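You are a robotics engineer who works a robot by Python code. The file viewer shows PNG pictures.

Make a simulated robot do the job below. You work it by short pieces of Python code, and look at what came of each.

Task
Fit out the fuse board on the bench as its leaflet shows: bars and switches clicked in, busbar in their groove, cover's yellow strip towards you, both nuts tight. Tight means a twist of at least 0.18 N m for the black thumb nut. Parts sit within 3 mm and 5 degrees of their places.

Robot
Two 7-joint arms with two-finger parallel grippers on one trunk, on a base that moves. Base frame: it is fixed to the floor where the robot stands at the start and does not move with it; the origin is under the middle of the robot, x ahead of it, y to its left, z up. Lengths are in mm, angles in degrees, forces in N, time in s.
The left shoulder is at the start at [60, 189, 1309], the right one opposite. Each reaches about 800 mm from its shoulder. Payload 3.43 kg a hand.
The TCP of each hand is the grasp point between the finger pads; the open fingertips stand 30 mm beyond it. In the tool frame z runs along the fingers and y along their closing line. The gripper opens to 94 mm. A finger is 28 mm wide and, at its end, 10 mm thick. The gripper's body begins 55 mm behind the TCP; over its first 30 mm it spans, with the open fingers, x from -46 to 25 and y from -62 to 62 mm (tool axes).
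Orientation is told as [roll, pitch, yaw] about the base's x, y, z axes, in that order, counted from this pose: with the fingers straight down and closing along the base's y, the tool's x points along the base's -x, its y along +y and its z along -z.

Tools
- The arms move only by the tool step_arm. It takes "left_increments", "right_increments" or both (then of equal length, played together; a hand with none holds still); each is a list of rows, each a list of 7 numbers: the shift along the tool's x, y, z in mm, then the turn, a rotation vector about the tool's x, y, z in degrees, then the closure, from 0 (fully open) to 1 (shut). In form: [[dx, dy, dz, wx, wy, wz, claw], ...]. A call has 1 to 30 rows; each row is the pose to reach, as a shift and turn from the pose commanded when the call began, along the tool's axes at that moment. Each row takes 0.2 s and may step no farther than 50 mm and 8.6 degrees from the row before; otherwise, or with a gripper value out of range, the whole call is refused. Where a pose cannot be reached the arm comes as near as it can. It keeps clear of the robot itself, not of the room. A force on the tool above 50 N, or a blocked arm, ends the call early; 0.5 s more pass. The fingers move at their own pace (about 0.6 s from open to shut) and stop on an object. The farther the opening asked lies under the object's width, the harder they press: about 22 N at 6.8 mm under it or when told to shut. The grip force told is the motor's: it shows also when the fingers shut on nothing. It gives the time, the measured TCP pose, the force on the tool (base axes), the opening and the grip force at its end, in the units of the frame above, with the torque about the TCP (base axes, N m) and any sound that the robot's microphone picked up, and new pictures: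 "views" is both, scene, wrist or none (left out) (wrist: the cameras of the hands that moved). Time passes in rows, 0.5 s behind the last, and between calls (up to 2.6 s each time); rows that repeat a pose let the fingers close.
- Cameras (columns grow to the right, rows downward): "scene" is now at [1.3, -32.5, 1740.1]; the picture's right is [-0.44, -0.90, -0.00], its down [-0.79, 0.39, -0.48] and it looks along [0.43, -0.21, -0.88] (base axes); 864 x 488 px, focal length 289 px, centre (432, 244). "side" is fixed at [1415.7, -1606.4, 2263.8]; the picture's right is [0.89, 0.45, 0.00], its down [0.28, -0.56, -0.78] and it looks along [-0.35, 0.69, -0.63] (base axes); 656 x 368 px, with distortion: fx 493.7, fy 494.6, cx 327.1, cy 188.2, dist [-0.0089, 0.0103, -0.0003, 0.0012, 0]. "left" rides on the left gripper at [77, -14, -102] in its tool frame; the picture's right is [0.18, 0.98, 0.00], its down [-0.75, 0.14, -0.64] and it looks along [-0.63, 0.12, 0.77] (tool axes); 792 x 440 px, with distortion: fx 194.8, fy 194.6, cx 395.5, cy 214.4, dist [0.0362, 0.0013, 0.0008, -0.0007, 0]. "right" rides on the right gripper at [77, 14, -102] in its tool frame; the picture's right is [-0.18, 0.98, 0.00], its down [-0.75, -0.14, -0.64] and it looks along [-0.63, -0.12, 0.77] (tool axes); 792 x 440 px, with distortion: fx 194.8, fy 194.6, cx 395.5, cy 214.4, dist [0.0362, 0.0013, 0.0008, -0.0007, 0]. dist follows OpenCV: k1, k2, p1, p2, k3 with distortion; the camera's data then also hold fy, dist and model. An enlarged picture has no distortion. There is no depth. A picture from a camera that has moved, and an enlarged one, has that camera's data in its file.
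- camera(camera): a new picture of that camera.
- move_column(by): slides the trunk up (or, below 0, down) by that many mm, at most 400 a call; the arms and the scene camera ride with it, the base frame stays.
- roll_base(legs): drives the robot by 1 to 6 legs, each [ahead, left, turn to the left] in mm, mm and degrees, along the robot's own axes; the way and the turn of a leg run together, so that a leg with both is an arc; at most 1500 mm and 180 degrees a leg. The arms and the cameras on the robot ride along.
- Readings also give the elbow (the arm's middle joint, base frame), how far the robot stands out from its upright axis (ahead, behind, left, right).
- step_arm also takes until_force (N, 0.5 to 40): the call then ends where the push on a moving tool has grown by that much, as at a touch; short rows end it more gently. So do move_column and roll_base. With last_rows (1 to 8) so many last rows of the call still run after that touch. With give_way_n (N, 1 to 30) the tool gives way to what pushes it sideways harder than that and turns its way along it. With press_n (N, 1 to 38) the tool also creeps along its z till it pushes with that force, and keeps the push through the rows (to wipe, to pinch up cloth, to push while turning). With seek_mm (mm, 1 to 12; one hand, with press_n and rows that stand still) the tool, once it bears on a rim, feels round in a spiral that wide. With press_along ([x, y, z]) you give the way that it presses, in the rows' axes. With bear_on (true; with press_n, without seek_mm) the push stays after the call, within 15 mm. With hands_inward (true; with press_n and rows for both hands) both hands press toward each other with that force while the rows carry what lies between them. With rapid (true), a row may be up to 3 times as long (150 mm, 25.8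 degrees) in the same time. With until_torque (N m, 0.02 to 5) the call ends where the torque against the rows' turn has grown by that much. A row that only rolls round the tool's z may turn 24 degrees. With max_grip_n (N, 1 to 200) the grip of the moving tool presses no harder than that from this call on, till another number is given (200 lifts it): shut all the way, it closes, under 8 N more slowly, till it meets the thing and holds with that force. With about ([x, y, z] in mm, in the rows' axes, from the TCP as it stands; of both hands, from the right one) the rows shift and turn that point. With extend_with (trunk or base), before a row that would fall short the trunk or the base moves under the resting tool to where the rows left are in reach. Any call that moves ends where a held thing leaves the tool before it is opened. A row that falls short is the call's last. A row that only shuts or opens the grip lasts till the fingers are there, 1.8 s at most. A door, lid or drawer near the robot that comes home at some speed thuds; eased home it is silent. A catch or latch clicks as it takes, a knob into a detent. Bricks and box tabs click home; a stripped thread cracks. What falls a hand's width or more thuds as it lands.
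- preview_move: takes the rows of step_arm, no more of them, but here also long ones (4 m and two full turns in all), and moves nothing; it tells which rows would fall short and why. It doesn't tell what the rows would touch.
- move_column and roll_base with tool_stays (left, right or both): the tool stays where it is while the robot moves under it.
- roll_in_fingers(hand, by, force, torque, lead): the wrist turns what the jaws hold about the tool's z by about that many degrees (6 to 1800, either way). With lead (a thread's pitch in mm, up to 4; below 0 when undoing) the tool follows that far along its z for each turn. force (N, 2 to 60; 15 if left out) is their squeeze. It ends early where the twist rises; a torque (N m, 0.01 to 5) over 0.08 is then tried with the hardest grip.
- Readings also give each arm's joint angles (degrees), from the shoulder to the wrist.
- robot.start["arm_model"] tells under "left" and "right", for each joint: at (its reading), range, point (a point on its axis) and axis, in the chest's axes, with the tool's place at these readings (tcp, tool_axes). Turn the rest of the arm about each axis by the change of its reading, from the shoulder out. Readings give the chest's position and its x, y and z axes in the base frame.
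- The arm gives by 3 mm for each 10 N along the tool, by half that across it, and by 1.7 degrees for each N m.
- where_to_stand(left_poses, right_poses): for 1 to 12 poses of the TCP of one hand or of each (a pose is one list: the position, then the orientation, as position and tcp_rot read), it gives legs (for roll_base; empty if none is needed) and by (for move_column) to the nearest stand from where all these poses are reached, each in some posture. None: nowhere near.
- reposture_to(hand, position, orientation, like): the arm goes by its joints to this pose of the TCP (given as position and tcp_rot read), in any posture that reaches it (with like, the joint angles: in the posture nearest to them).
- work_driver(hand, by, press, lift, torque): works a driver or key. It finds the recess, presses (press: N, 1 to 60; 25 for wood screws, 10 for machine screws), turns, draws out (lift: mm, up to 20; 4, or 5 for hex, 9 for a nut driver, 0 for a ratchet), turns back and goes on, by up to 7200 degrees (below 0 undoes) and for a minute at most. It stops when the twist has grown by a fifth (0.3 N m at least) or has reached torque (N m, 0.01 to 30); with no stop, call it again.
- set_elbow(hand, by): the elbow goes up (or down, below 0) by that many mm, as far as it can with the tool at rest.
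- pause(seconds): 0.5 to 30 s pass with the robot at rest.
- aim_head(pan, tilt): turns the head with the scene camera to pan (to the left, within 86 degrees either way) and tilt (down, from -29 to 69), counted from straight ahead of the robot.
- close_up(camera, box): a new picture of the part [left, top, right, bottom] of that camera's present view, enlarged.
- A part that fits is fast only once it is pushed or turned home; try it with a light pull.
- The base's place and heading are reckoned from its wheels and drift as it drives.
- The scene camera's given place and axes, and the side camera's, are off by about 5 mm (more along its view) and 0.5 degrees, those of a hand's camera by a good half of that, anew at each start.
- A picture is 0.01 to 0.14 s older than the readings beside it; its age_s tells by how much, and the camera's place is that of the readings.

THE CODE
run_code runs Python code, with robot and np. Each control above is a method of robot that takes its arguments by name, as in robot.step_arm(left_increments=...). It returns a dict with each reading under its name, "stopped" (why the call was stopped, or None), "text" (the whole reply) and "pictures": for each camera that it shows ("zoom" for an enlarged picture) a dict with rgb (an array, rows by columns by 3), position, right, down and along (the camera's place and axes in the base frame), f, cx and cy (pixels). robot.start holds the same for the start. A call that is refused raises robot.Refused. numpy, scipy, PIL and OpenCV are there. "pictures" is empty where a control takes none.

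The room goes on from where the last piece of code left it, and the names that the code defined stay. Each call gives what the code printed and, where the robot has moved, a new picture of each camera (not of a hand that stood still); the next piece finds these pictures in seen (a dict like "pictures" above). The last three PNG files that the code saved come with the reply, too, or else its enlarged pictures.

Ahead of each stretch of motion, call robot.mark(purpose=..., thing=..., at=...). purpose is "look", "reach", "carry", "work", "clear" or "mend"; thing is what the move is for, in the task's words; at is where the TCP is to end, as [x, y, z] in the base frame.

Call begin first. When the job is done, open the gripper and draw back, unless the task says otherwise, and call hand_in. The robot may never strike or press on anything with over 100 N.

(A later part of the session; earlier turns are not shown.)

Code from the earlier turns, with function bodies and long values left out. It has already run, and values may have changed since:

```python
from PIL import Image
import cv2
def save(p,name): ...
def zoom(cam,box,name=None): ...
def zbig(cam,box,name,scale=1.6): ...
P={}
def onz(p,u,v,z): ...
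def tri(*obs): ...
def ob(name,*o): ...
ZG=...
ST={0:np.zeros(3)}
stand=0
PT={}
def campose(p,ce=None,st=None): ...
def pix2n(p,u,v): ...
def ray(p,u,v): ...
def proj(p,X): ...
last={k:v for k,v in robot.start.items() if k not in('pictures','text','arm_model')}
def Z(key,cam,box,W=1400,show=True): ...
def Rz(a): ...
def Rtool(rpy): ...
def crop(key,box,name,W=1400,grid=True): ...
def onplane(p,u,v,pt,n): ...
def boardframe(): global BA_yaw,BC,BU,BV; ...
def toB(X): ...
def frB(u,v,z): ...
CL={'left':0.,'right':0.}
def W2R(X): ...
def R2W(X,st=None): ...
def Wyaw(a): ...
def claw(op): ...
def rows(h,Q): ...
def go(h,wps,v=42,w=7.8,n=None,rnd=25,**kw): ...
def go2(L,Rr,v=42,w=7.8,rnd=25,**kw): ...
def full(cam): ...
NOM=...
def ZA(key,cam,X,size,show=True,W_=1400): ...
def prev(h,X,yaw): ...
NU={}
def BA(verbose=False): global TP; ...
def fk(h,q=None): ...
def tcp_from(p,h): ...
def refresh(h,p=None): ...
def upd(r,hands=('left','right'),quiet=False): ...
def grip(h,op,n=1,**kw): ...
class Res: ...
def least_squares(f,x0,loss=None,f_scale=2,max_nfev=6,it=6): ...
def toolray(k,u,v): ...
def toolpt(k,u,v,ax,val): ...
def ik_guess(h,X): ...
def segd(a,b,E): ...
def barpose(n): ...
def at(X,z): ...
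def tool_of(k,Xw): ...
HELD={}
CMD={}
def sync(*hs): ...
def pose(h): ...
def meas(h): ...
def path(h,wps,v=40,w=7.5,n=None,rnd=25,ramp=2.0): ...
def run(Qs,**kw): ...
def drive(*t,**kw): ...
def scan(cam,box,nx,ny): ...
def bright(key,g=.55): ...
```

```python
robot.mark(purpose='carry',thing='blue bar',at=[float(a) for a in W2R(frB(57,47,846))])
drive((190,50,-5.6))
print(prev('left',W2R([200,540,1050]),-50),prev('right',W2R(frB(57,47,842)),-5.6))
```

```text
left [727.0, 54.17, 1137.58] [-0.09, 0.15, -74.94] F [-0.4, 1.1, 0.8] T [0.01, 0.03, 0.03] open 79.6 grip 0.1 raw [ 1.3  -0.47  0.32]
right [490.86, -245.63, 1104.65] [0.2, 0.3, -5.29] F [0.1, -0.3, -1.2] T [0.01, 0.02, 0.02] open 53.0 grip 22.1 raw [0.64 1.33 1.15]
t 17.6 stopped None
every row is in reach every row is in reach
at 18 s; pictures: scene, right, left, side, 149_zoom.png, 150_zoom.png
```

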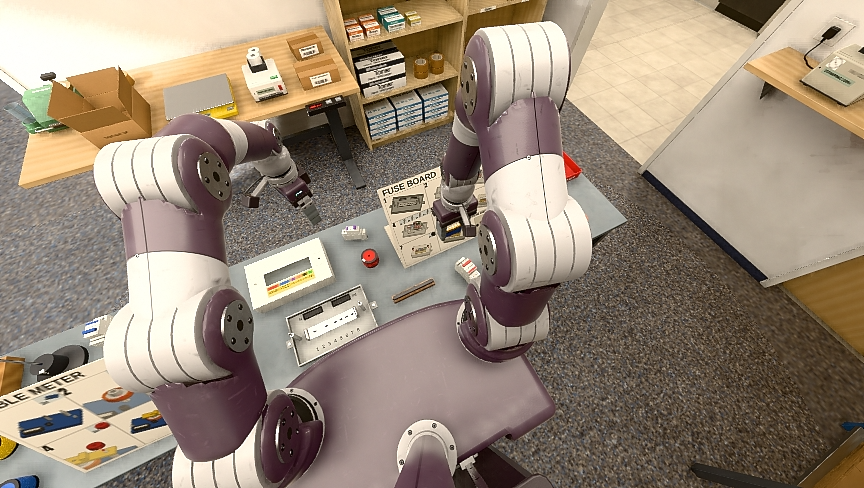

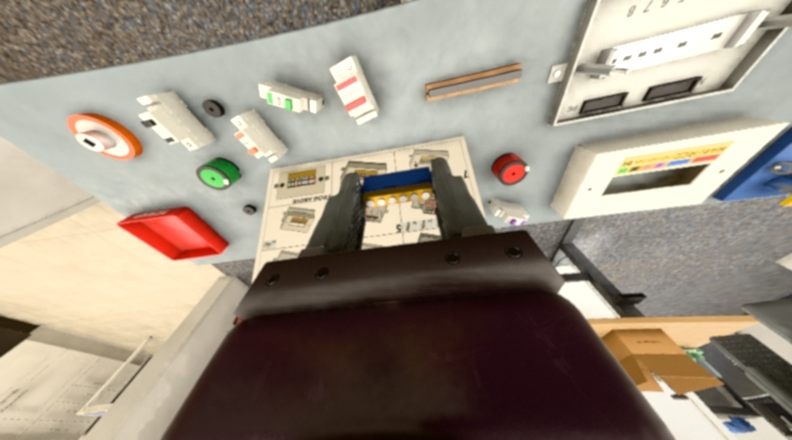

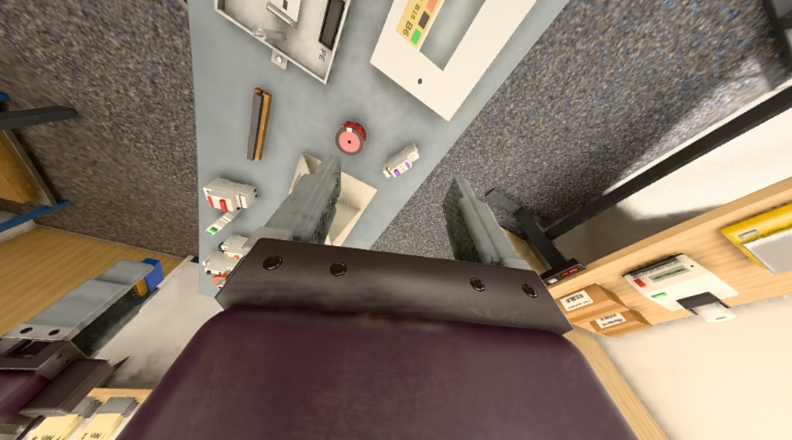

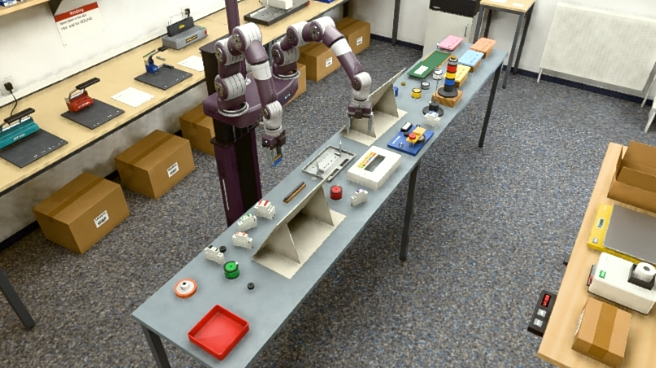

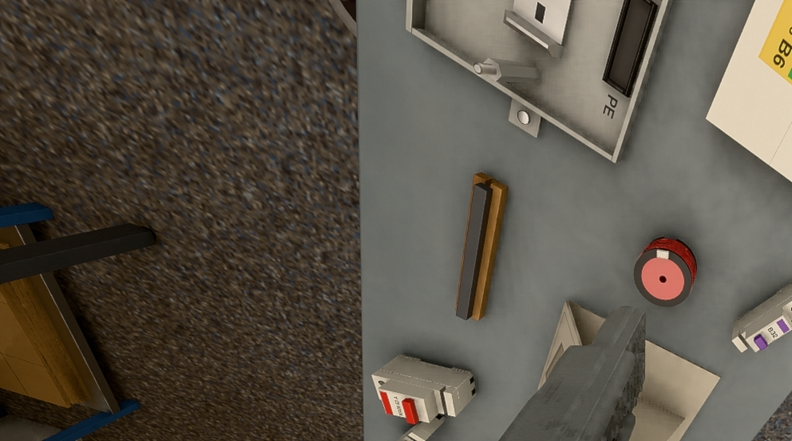

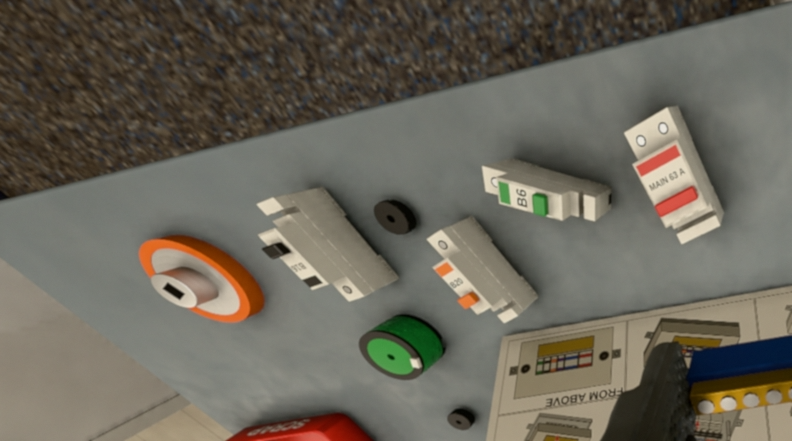

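```python
go2([(W2R([520,330,1140]),Wyaw(-60),None),(W2R([400,500,1110]),None,None),(W2R([200,545,1050]),Wyaw(-50),None)],
    [(W2R(frB(50,10,1000)),None,None),(W2R(frB(57,47,900)),Wyaw(BA_yaw),None)],v=40,rnd=35)
scan('left',[150,60,650,260],4,2)
Z('l5','left',[280,90,520,230]);Z('r5','right',[230,60,530,225]);
```

```text
left [193.19, 555.7, 1051.65] [-0.03, -0.19, -49.82] F [-0.2, 0.1, -0.7] T [0.02, 0.02, -0.02] open 79.6 grip 0.1 raw [ 2.01 -0.9  -0.95]
right [592.01, 208.85, 898.43] [-0.31, -0.11, -5.24] F [0.1, -0.5, -1.1] T [0.02, 0.01, -0.02] open 53.0 grip 22.6 raw [0.59 0.05 0.47]
t 23.1 stopped None
   miss left [-3.09  2.4   1.65]
   miss right [-0.08  3.08 -1.57]
at 23 s; pictures: scene, right, left, side, l5.png, r5.png
```

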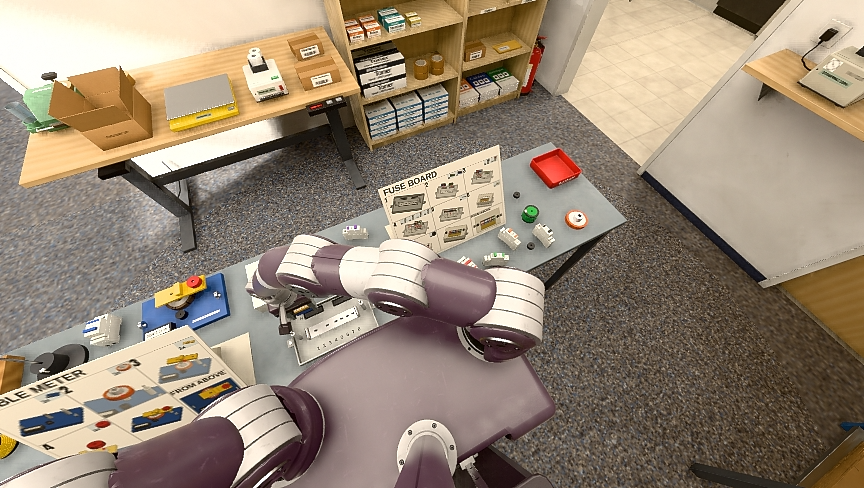

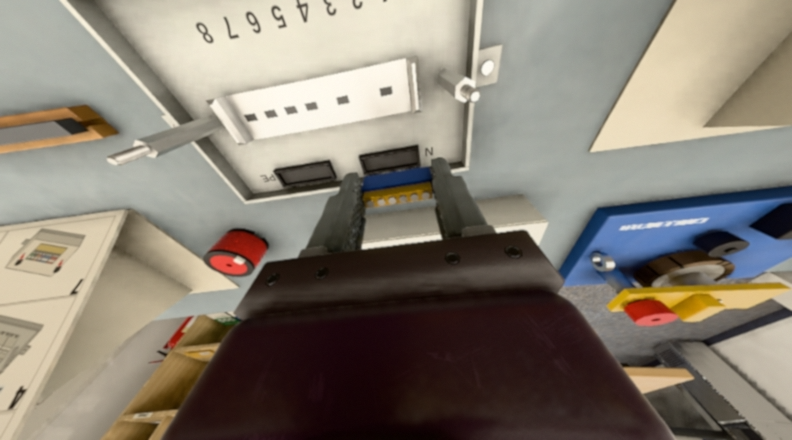

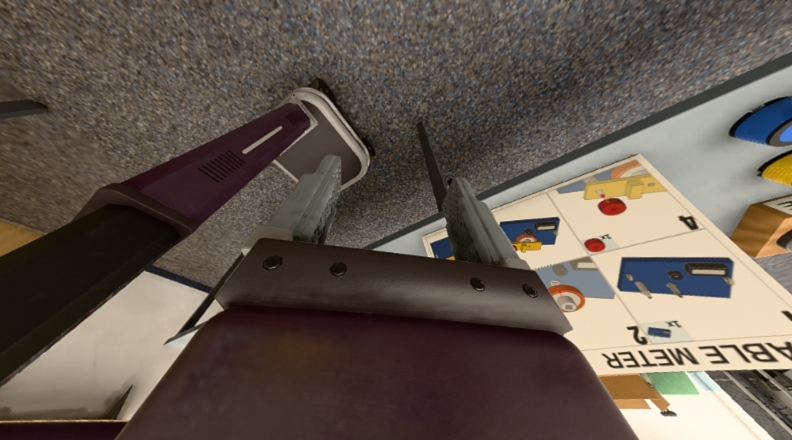

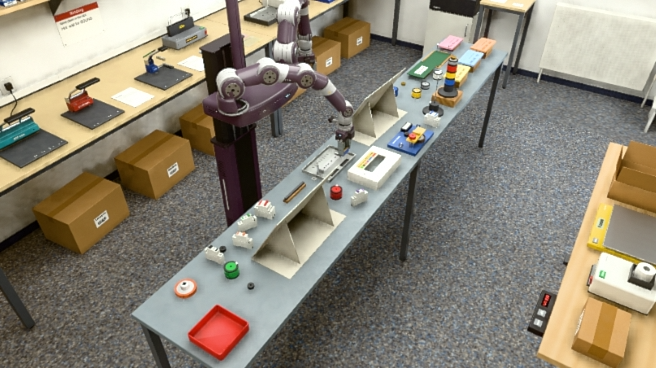

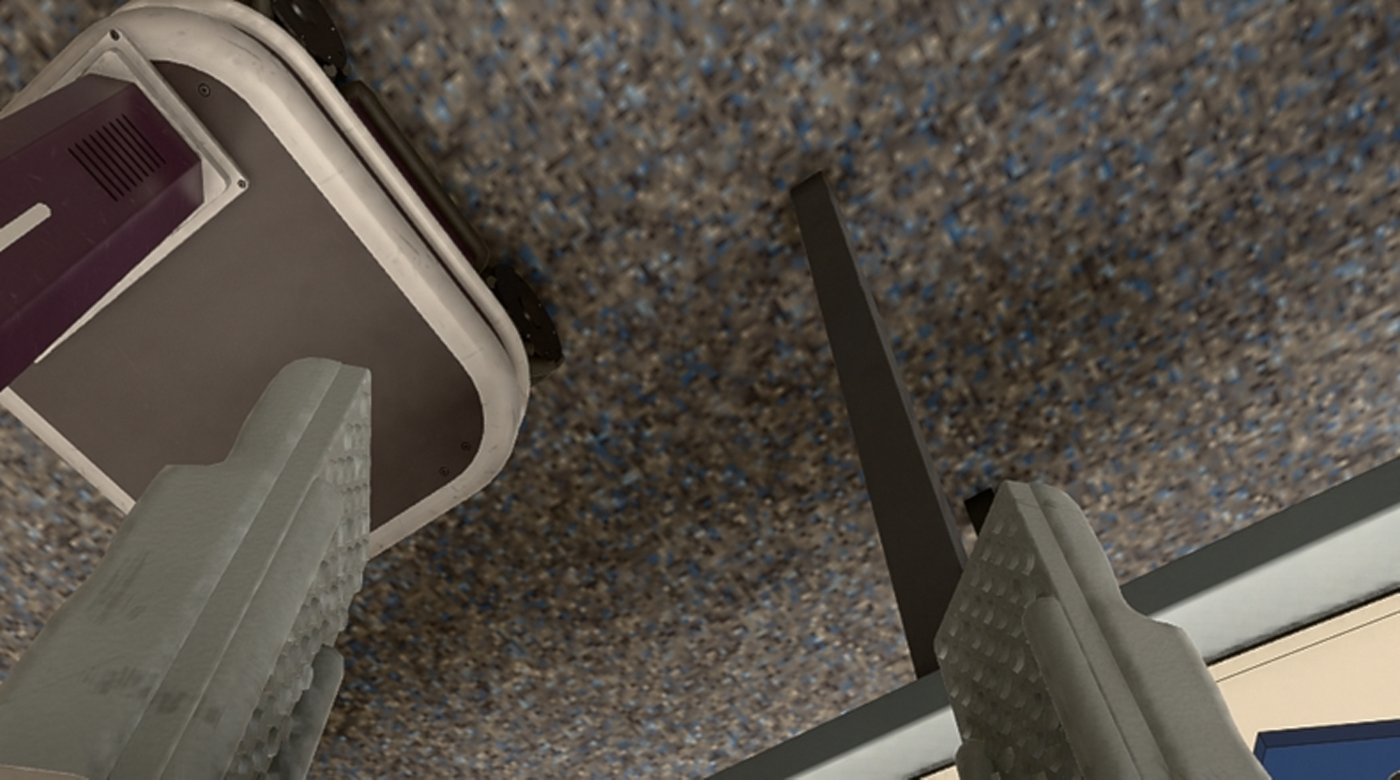

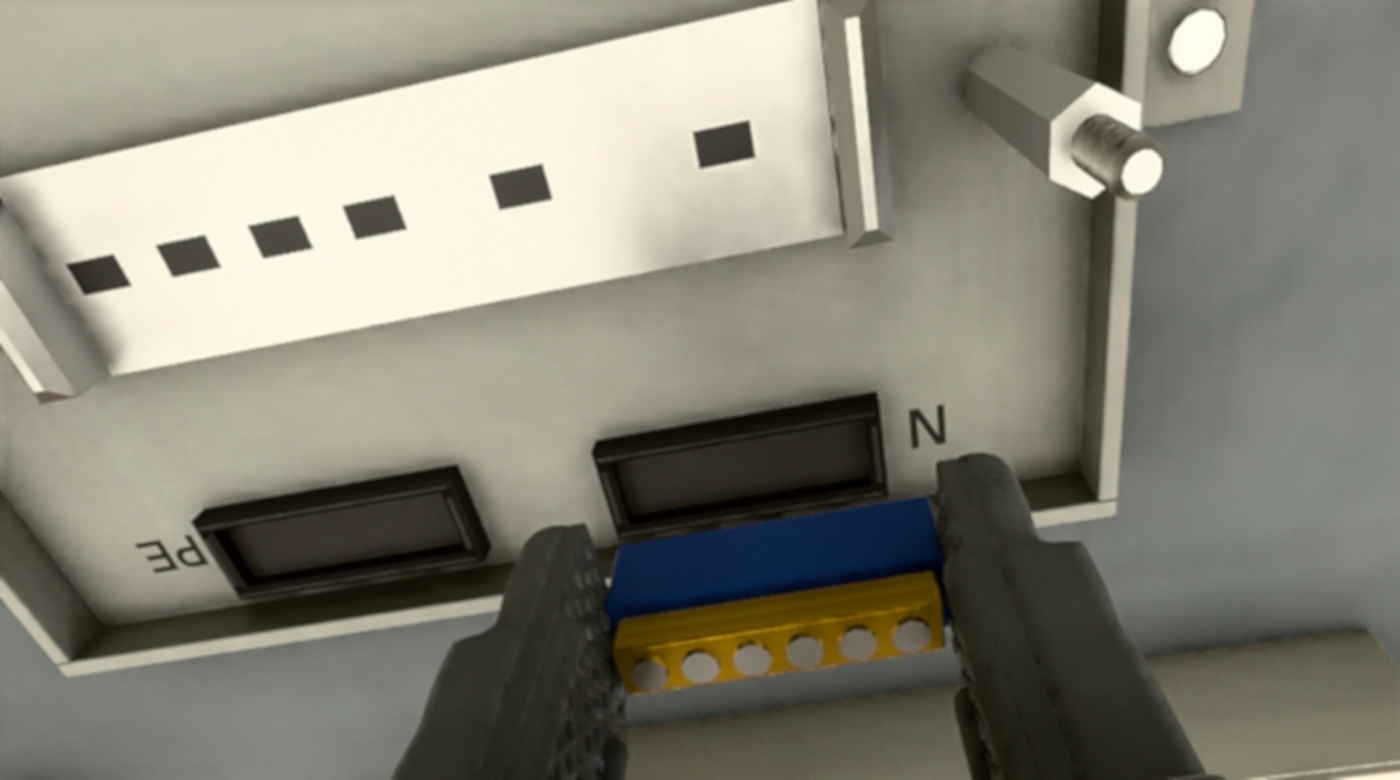

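```python
print(proj('l5',[780,-480,0]))
Z('s5','scene',[280,290,400,370],W=1200);Z('s5b','scene',[490,180,600,255],W=1000);Z('r5b','right',[350,135,440,185],W=1200);bright('r5b')
```

```text
[392.83 796.4 ]
at 23 s; pictures: s5.png, s5b.png, r5b.png
```

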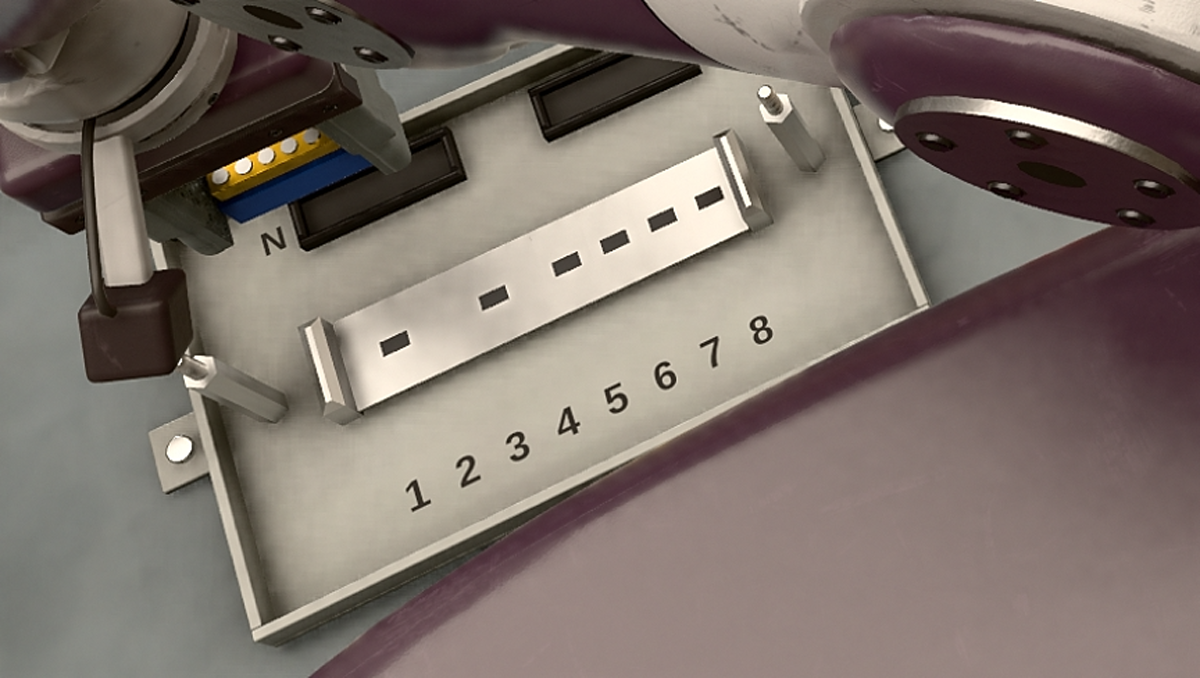

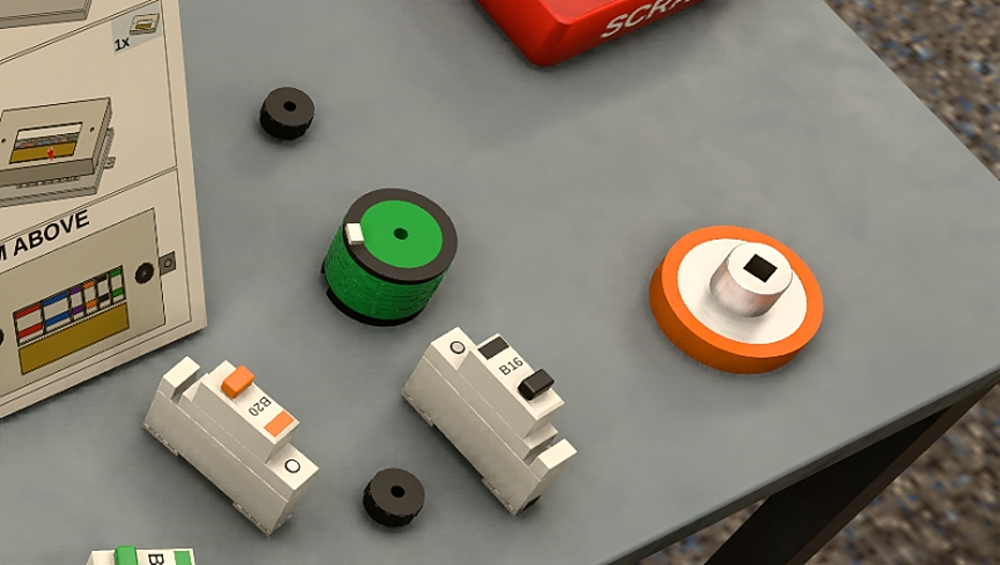

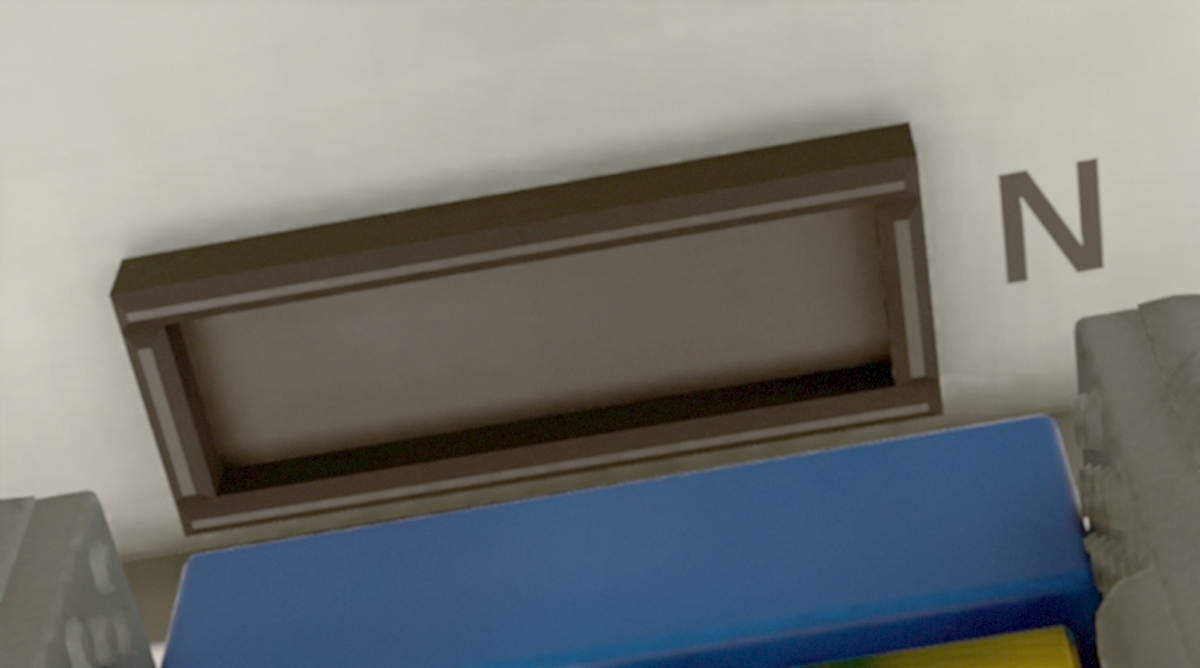

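```python
for n,a,b in (('m1',(395.5,343.5),(724,144.5)),('m2',(494,297.5),(520.5,187)),('m3',(567,263.5),(375,217)),('m4',(615,241.5),(280.5,236.5)),('m5',(662.5,219.5),(188.5,256)),('m6',(709.5,197.5),(98.5,274.5))):
    ob(n,('s5',*a),('r5',*b))
ZG['rail'].append('m6')
ob('postL',('r5',1142,171));ob('postR',('s5',765,92));ob('n8',('s5',761.5,329.5));ob('rimFL',('s5',253,641));ob('rimBL',('r5',1116,516));ob('rimBR',('r5',66,677))
ob('nut2',('s5b',289.5,106));ob('gspool',('s5b',401,234));ob('nut1',('s5b',398,491.5));ob('or_scr',('s5b',292,466));ob('bk_scr',('s5b',457,347.5));ob('bk_str',('s5b',493,347));ob('or_str',('s5b',279,424))
BA();boardframe()
print({k:v for k,v in NU.items() if k[1]==23.1})
for n in ['rimFL','m1','m2','m3','m4','m5','m6','n8','postL','postR','botFR']: print(n,toB(PT[n]))
zf=PT['n8'][2]
print('foot',toB(onz('r5b',123,260,zf)),toB(onz('r5b',909,123,zf)))
for z in (zf+5,zf+6,zf+7): print(z,[toB(onz('r5b',*q,z))[:2] for q in ((111,294),(915,155),(942,414),(186,535))])
for z in (zf+7,zf+8,zf+9): print(z,[toB(onz('r5b',*q,z))[:2] for q in ((127,317),(905,185),(928,407),(192,524))])
print('held', toolpt('r5',912,637,2,9.68),toolpt('r5',650,676,2,9.68))
```

```text
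d_board {'botFR': 0.6}
r1a {'blue5': 0.6, 'green6': 0.8}
r_board {'postR': 0.7}
scene [ 4.09  1.38  5.47 -0.22  0.31 -0.24] sd [1.29 1.44 1.65 0.08 0.07 0.05]
side [-0.47  1.04 -1.25 -0.31 -0.15 -0.06] sd [2.35 2.25 2.2  0.06 0.06 0.07]
left [-0.11 -1.22  2.59 -0.13 -0.12 -0.09] sd [0.17 0.52 1.7  0.08 0.05 0.04]
right [-0.99  1.17 -1.5   0.01  0.15 -0.02] sd [0.16 0.53 1.74 0.08 0.05 0.04]
{1: array([ 3.98, -8.47,  0.05]), 2: array([ 0.58, -3.95,  0.12])} cost 32.258671446230565 pt sd [1.19 0.68 1.67] TP [ 24.33 -65.26  21.94  39.99  13.73 -13.88  29.53  48.48  48.33  36.95  37.8 ]
board [534.7  156.27   0.  ] -5.563377363943966
{('right', 23.1): array([-0.02, -0.06,  0.07,  0.01,  0.  ,  0.  ]), ('scene', 23.1): array([-0.02,  0.  , -0.01,  0.  , -0.01,  0.  ])}
rimFL [-79.58 124.92 820.84]
m1 [ -0.35  55.63 812.87]
m2 [ -0.26  18.4  812.87]
m3 [ -0.26  -9.39 812.88]
m4 [ -0.28 -28.06 812.86]
m5 [ -0.24 -46.67 812.86]
m6 [ -0.24 -65.28 812.87]
n8 [-53.53 -65.22 805.81]
postL [ -0.26 104.06 888.34]
postR [  -0.37 -104.17  888.28]
botFR [ -79.79 -124.61  801.57]
foot [ 50.18  16.12 805.81] [ 50.04  77.87 805.81]
810.8088236776626 [array([50.73, 15.75]), array([50.58, 77.83]), array([71.72, 77.9 ]), array([71.79, 15.72])]
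811.8088236776626 [array([50.33, 16.03]), array([50.19, 77.78]), array([71.21, 77.85]), array([71.28, 16.  ])]
812.8088236776626 [array([49.93, 16.3 ]), array([49.79, 77.73]), array([70.71, 77.8 ]), array([70.77, 16.27])]
812.8088236776626 [array([51.93, 16.97]), array([51.91, 76.78]), array([69.92, 76.77]), array([69.89, 17.03])]
813.8088236776626 [array([51.52, 17.24]), array([51.5 , 76.74]), array([69.42, 76.73]), array([69.39, 17.3 ])]
814.8088236776626 [array([51.11, 17.51]), array([51.09, 76.69]), array([68.92, 76.68]), array([68.89, 17.57])]
held [-3.28 20.23  9.68] [ -3.18 -19.66   9.68]
at 23 s; pictures: none, as the robot has not moved
```

```python
sync('left','right')
def tcp_for(h,Xw,yaw):
    """TCP (reported frame) that puts the held point at world point Xw"""
    return W2R(Xw)-Rtool([0,0,Wyaw(yaw)])@HELD[h]
def heldB(h):
    t,R=meas(h);return toB(R2W(t+R@HELD[h]))
robot.mark(purpose='carry',thing='blue bar',at=[float(a) for a in tcp_for('right',frB(60.4,47,807),BA_yaw)])
go('right',[(tcp_for('right',frB(60.4,47,819),BA_yaw),Wyaw(BA_yaw),None)],v=14)
print(heldB('right'),last['right_tcp_rot'][2]+ST[stand][2],BA_yaw)
Z('r6','right',[330,130,470,210],W=1000);
```

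```text
right [596.16, 198.07, 858.99] [0.16, 0.06, -5.89] F [-0.5, 0.6, -0.1] T [0.03, 0.01, 0.03] open 53.0 grip 21.7 raw [-0.96  0.33  0.81]
t 24.7 stopped None
   miss right [ 0.11 -1.8   0.31]
[ 60.65  45.32 819.31] -5.7668961081185115 -5.563377363943966
at 25 s; pictures: scene, right, side, r6.png
```

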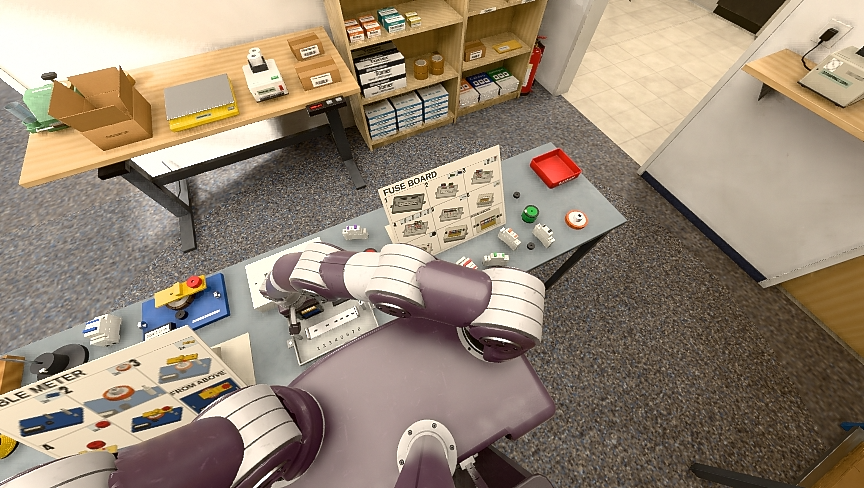

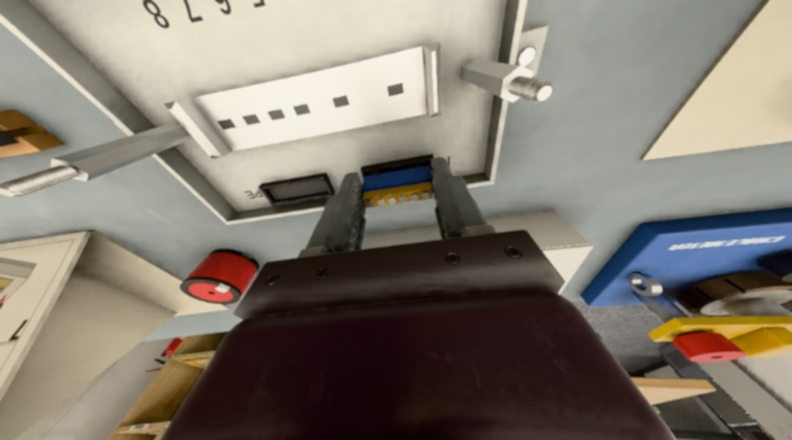

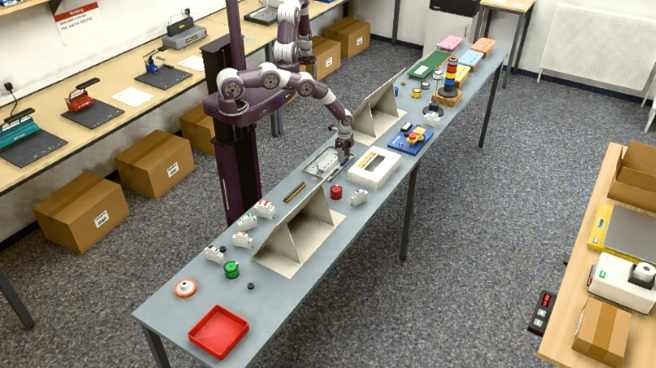

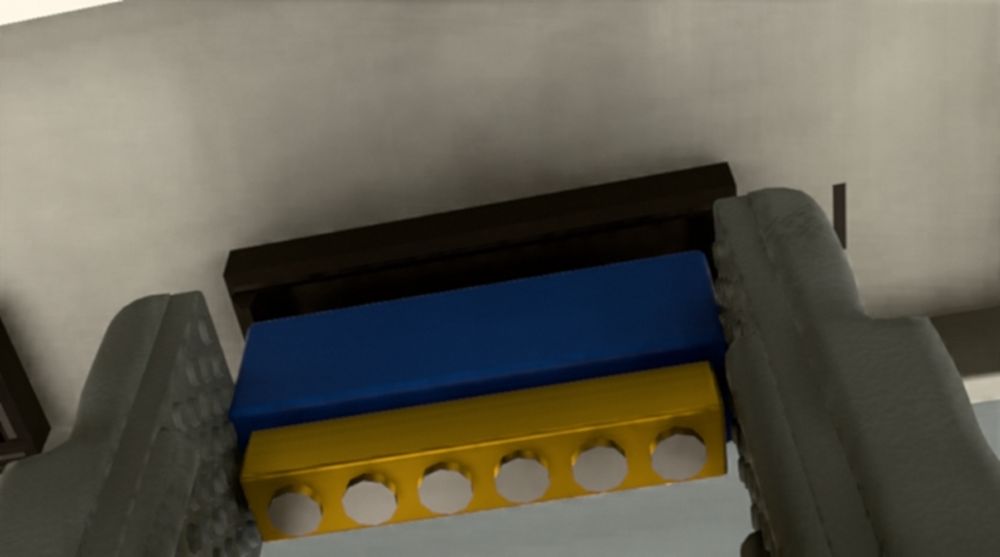

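```python
print('foot',toB(onz('r6',231,251,zf)),toB(onz('r6',728,162,zf)))
sync('right')
robot.mark(purpose='work',thing='blue bar',at=[float(a) for a in tcp_for('right',frB(60.4,47,806),BA_yaw)])
def lineB(h,u,v,zs,yaw): return np.array([np.r_[tcp_for(h,frB(u,v,z),yaw),0,0,Wyaw(yaw),CL[h]] for z in zs])
run({'right':lineB('right',60.4,47,[817.5,815.5,813.5,811.5,809.5,807.5,806,804.5,803,801.5,800.5],BA_yaw)},until_force=20)
print(heldB('right'))
Z('r7','right',[330,130,470,210],W=1000);
```

```text
foot [ 50.15  15.7  805.81] [ 50.19  77.32 805.81]
  > heard: snap
right [596.91, 201.19, 847.27] [-0.17, -0.17, -5.85] F [-1.3, -4.7, 17.7] T [-0.05, 0.07, 0.0] open 53.0 grip 21.7 raw [-1.21 -0.29  0.83]
t 27.1 stopped None
   miss right [0.86 1.32 7.09]
[ 61.25  48.27 807.6 ]
at 27 s; pictures: scene, right, side, r7.png
```

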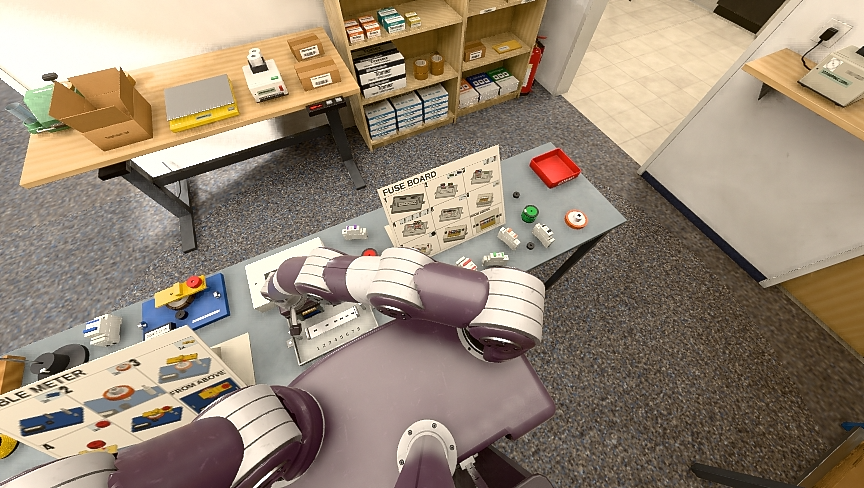

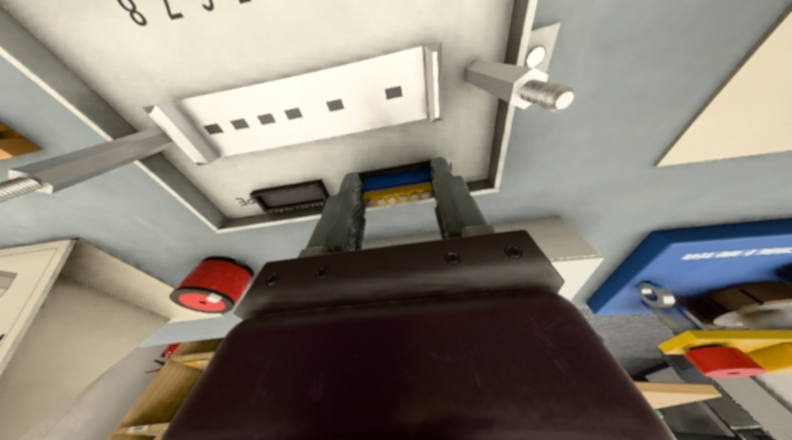

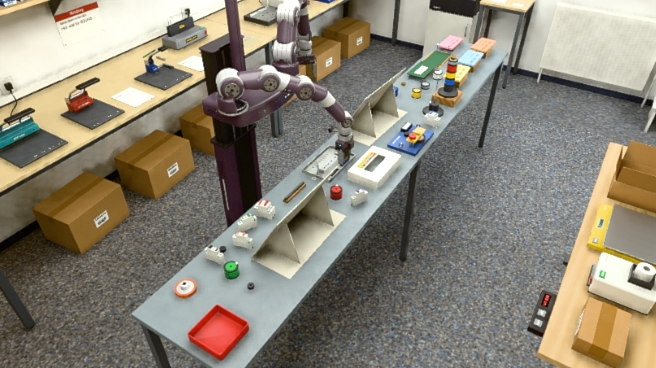

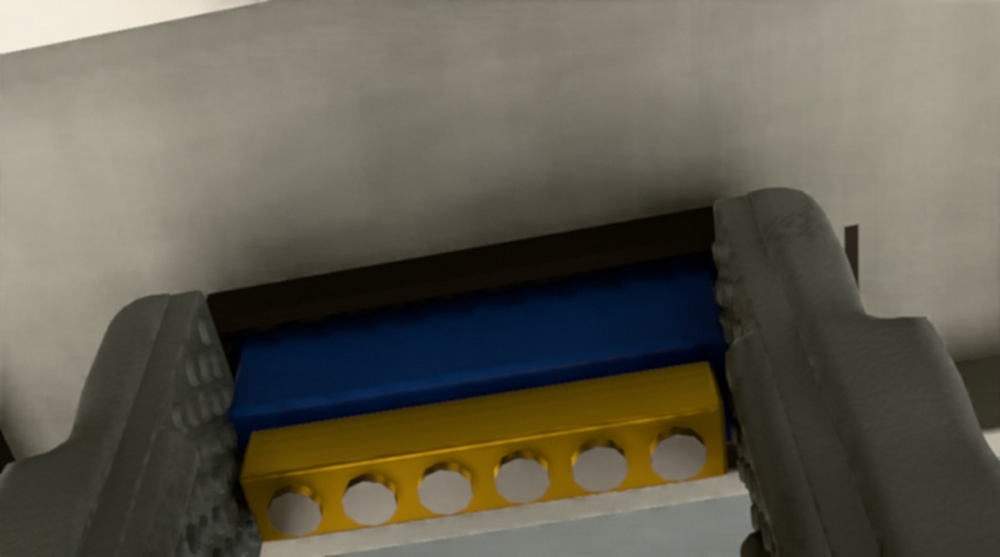

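```python
run({'right':lineB('right',60.4,47,[804,807.5,809.5,809.5],BA_yaw)})
print(heldB('right'))
```

```text
right [596.94, 201.13, 847.31] [-0.16, -0.13, -5.84] F [0.6, -0.9, -5.5] T [0.06, -0.05, 0.02] open 53.0 grip 21.5 raw [-1.24 -0.23  0.79]
t 28.0 stopped None
   miss right [ 0.89  1.26 -1.87]
[ 61.25  48.23 807.63]
at 28 s; pictures: scene, side
```

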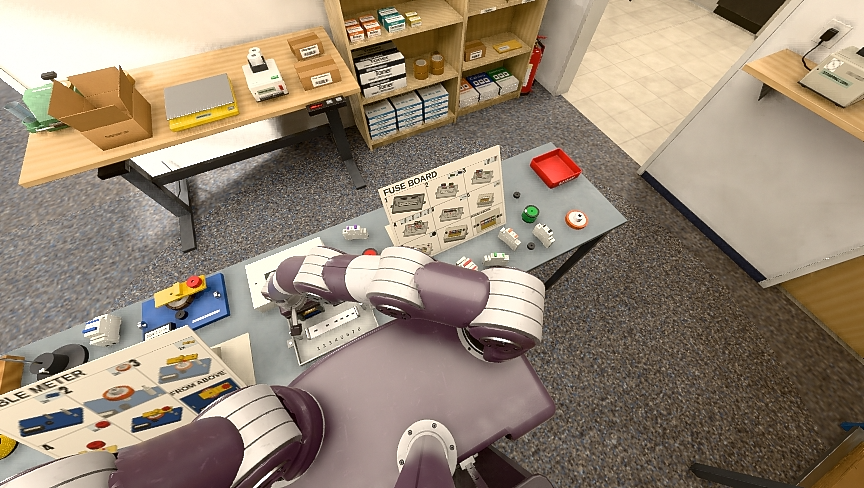

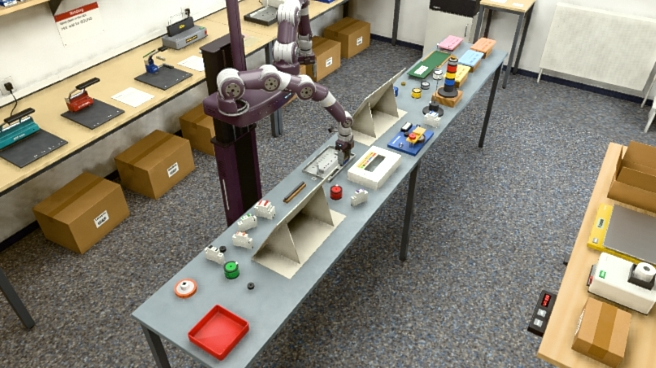

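```python
def fulls(cam):
    p=dict(seen[cam]);p.update(cam=cam,s=1,stand=stand,reading=dict(last));return p
sc=fulls('scene')
print('leg',onz(sc,693,467,0),'blue foot',onz(sc,842,428,0),'wall',onz(sc,640,176,0),onz(sc,762,288,0),onz(sc,863,362,0))
print('shelf',onz(sc,371,150,0),onz(sc,520,97,0),'desk foot',onz(sc,360,188,0),onz(sc,188,251,0))
print('boxes',[onz('0side',*q,0)[:2] for q in ((75,254),(123,213),(155,200),(247,133))])
print('back bench',[onz('0side',*q,800)[:2] for q in ((0,197),(150,120),(330,10))])
Z('r7b','right',[200,70,440,170],W=1000);Z('a','scene',[640,300,864,488],W=900);Z('b','left',[0,60,260,380],W=900)
def blobs(k,Xs,rad=25,dark=True):
    im=cv2.cvtColor(P[k]['big'],cv2.COLOR_RGB2GRAY).astype(float);out=[]
    for X in Xs:
        u,v=np.round(proj(k,X)).astype(int)
        if not(rad<=u<im.shape[1]-rad and rad<=v<im.shape[0]-rad): out.append(None);continue
        w=im[v-rad:v+rad+1,u-rad:u+rad+1];th=(np.percentile(w,3)+np.percentile(w,80))/2
        n,l,s,c=cv2.connectedComponentsWithStats((w<th).astype(np.uint8))
        j=1+np.argmin([np.linalg.norm(c[i]-rad)+(1e3 if s[i,4]<20 else 0) for i in range(1,n)]);out.append(c[j]+[u-rad,v-rad])
    return out
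for n,q in zip(ZG['rail'],blobs('r7b',[PT[n] for n in ZG['rail']],48)):
    if q is not None: print(n,q,toB(onz('r7b',*q,PT[n][2]))-toB(PT[n]))
```

```text
leg [-731.8  -917.32    0.  ] blue foot [-1044.93 -1712.26     0.  ] wall [  624.84 -2220.46     0.  ] [ -406.81 -2116.       0.  ] [ -957.43 -2165.51     0.  ]
shelf [1992.66 -544.22    0.  ] [ 1877.02 -2053.95     0.  ] desk foot [1677.33 -294.12    0.  ] [1794.81  911.28    0.  ]
boxes [array([-949.98, -426.84]), array([-961.94,   -6.16]), array([-860.17,  198.  ]), array([-765.66, 1211.59])]
back bench [array([-709.55, -746.81]), array([-560.97,   80.6 ]), array([-434.97, 2102.81])]
m1 [801.5 157.4] [0.52 1.38 0.  ]
m2 [553.85 211.36] [0.44 1.53 0.  ]
m3 [379.22 249.35] [0.44 1.48 0.  ]
m4 [267.76 273.66] [0.47 1.57 0.  ]
m5 [159.95 297.1 ] [0.43 1.59 0.  ]
at 28 s; pictures: r7b.png, a.png, b.png
```

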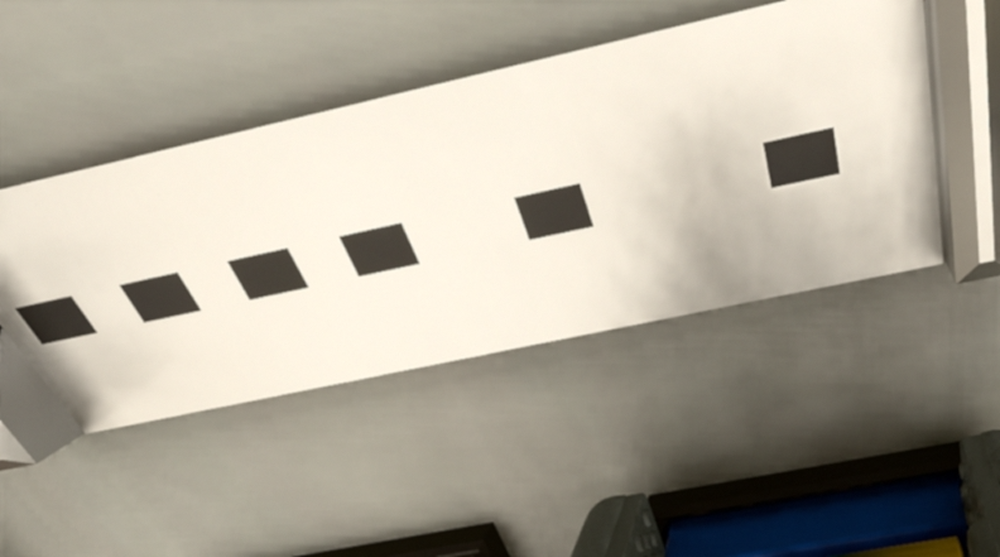

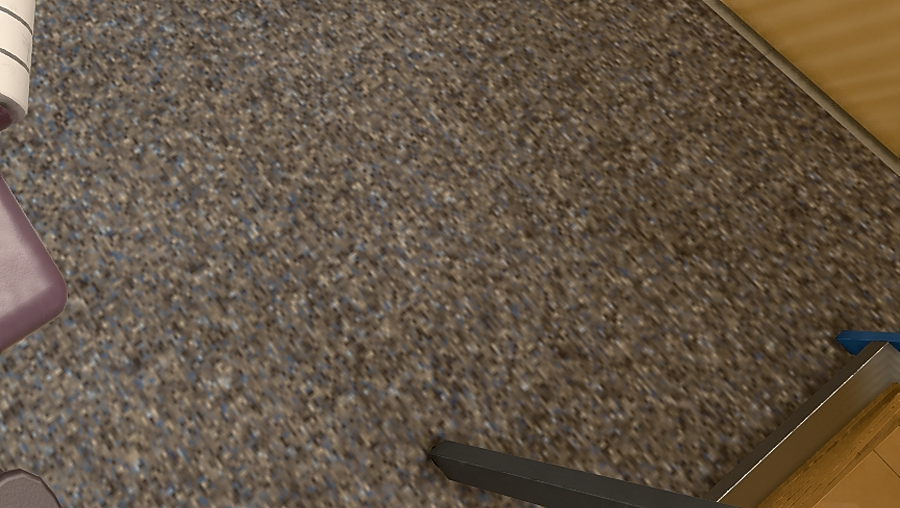

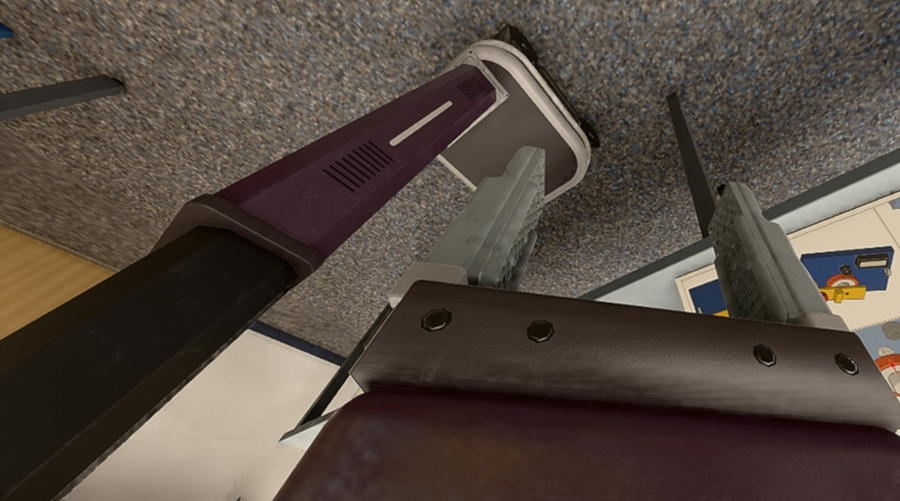

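```python
def release(h,op,up=None):
    """take the load off while the fingers open"""
    q=np.r_[last[h+'_position'],last[h+'_tcp_rot'],claw(op)]
    q[:2]=CMD[h][:2];q[3:6]=CMD[h][3:6]
    return run({h:np.array([q,q])})
robot.mark(purpose='clear',thing='blue bar',at=[float(a) for a in W2R(frB(50,40,960))])
release('right',74)
robot.mark(purpose='mend',thing='green bar that fell',at=[float(a) for a in W2R([150,-480,930])])
p=pose('right')[0]
go('right',[(p+[0,0,90],None,None),(W2R([540,40,1000]),None,90),(W2R([500,-220,1000]),None,None),(W2R([380,-430,980]),None,None),(W2R([150,-480,930]),Wyaw(0),None)],rnd=25)
scan('right',[150,60,650,260],4,2)
Z('r8','right',[280,130,520,250]);
```

```text
right [595.89, 200.12, 848.93] [-0.15, -0.21, -5.85] F [-0.1, 0.0, -0.1] T [-0.03, -0.01, -0.02] open 74.2 grip 0.1 raw [ 1.11  0.78 -0.63]
t 28.7 stopped None
   miss right [-0.16  0.25  1.62]
right [147.01, -475.92, 930.36] [0.14, 0.08, -0.2] F [-0.3, -0.4, 0.5] T [0.0, -0.01, 0.02] open 88.8 grip 0.0 raw [ 0.49  0.02 -0.96]
t 35.0 stopped None
   miss right [-1.39  0.45  0.36]
right [275. 160. 400. 260.] 734 [562.68  67.69] floor [ 598.53 -675.74    8.  ] bench [ 186.74 -512.14  810.  ]
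right [400. 160. 525. 260.] 721 [18.95 67.78] floor [ 598.71 -675.56    8.  ] bench [ 186.78 -512.1   810.  ]
at 35 s; pictures: scene, right, side, r8.png
```

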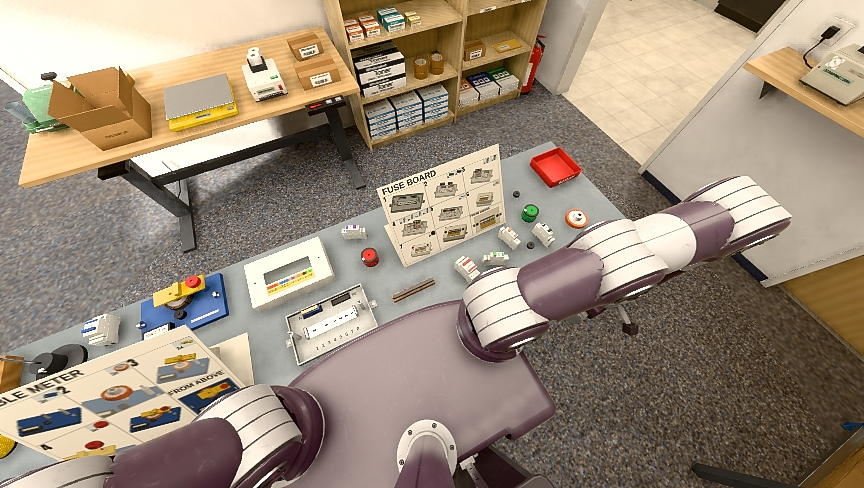

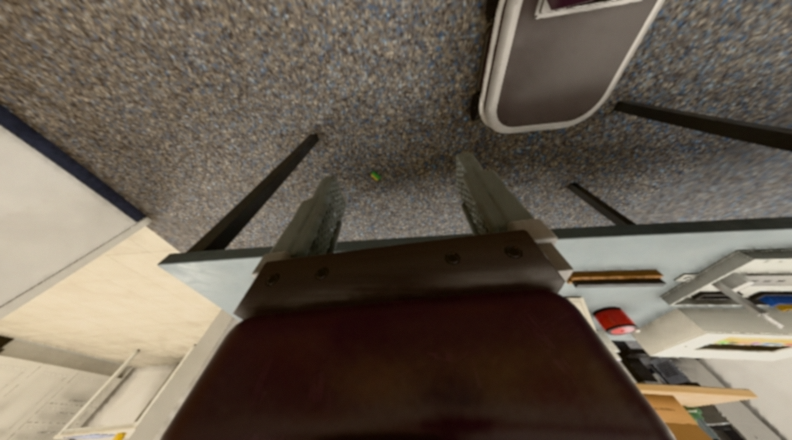

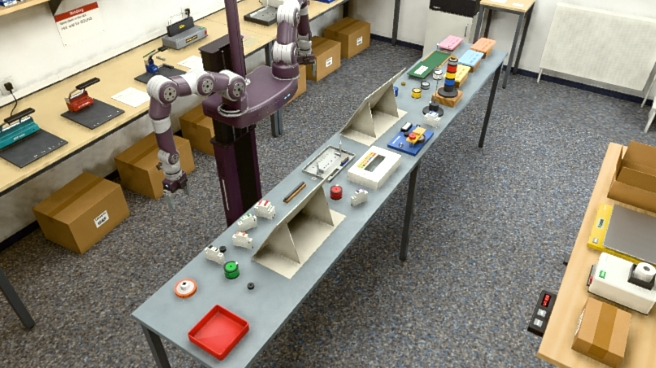

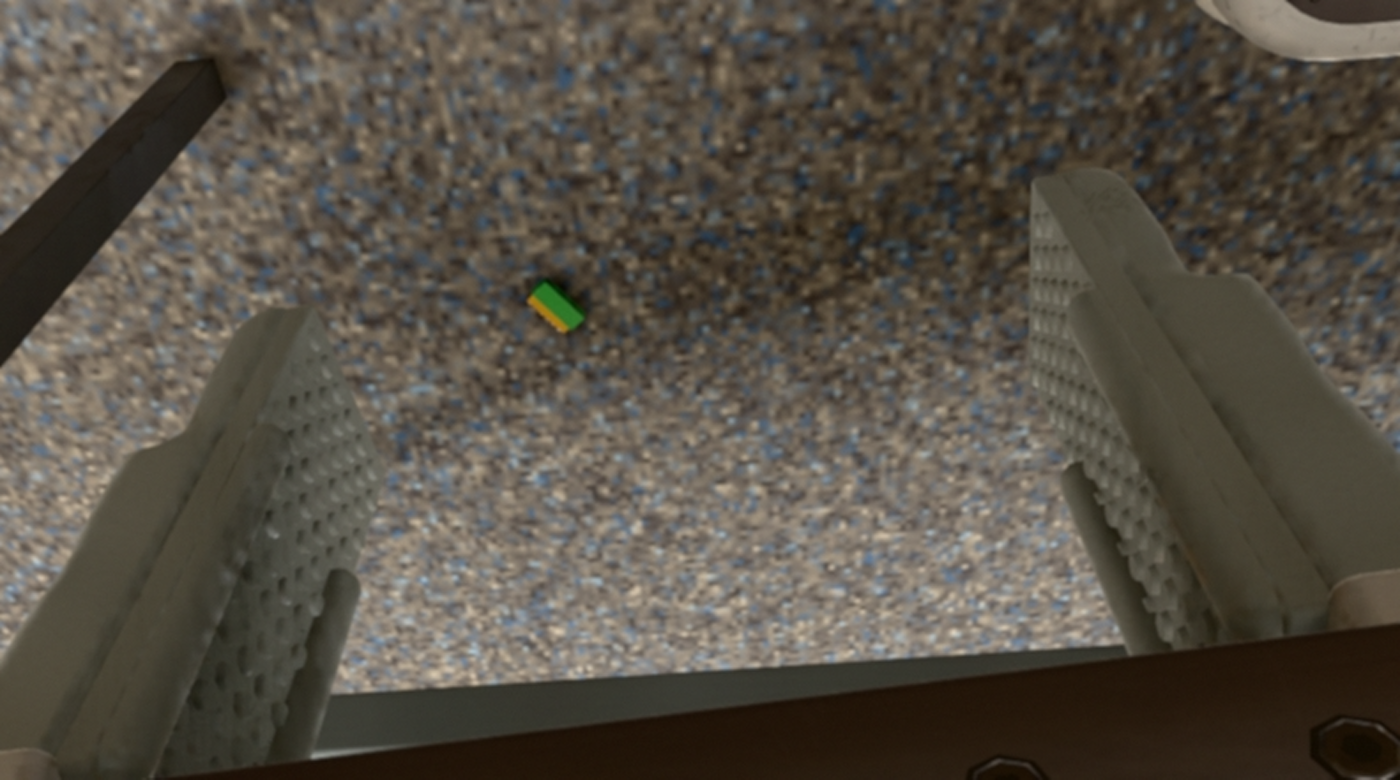

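```python
Z('r8b','right',[358,166,394,186],W=1000)
print('leg',onz('r8',176,62,0),onz('r8',212,58,0),onz('r8',226,98,0))
print('chest front',[ (Rz(5.6)@(onz(fulls('scene'),*q,1200)-[190,50,0]))[:2] for q in ((300,375),(350,342),(400,317),(450,301))])
ed=np.array([355.36,-375.28,802])
print('edge',onplane('r8',700,673,ed,BU),onplane('r8',330,694,ed,BU),onplane('r8',330,748,ed,BU))
print(last['trunk travel left (down, up)'],last['left_position'],last['stands out'])
```

```text
leg [ 314.31 -947.99    0.  ] [ 316.9  -915.78    0.  ] [ 351.38 -918.52    0.  ]
chest front [array([130.75, 138.49]), array([144.  ,  46.48]), array([145.08, -49.92]), array([ 130.64, -146.43])]
edge [ 342.53 -507.02  776.49] [ 330.65 -628.98  775.52] [ 331.16 -623.68  798.7 ]
[-881.0, 109.0] [193.19, 555.7, 1051.65] [264.0, 264.0, 567.0, 588.0]
at 35 s; pictures: r8b.png
```

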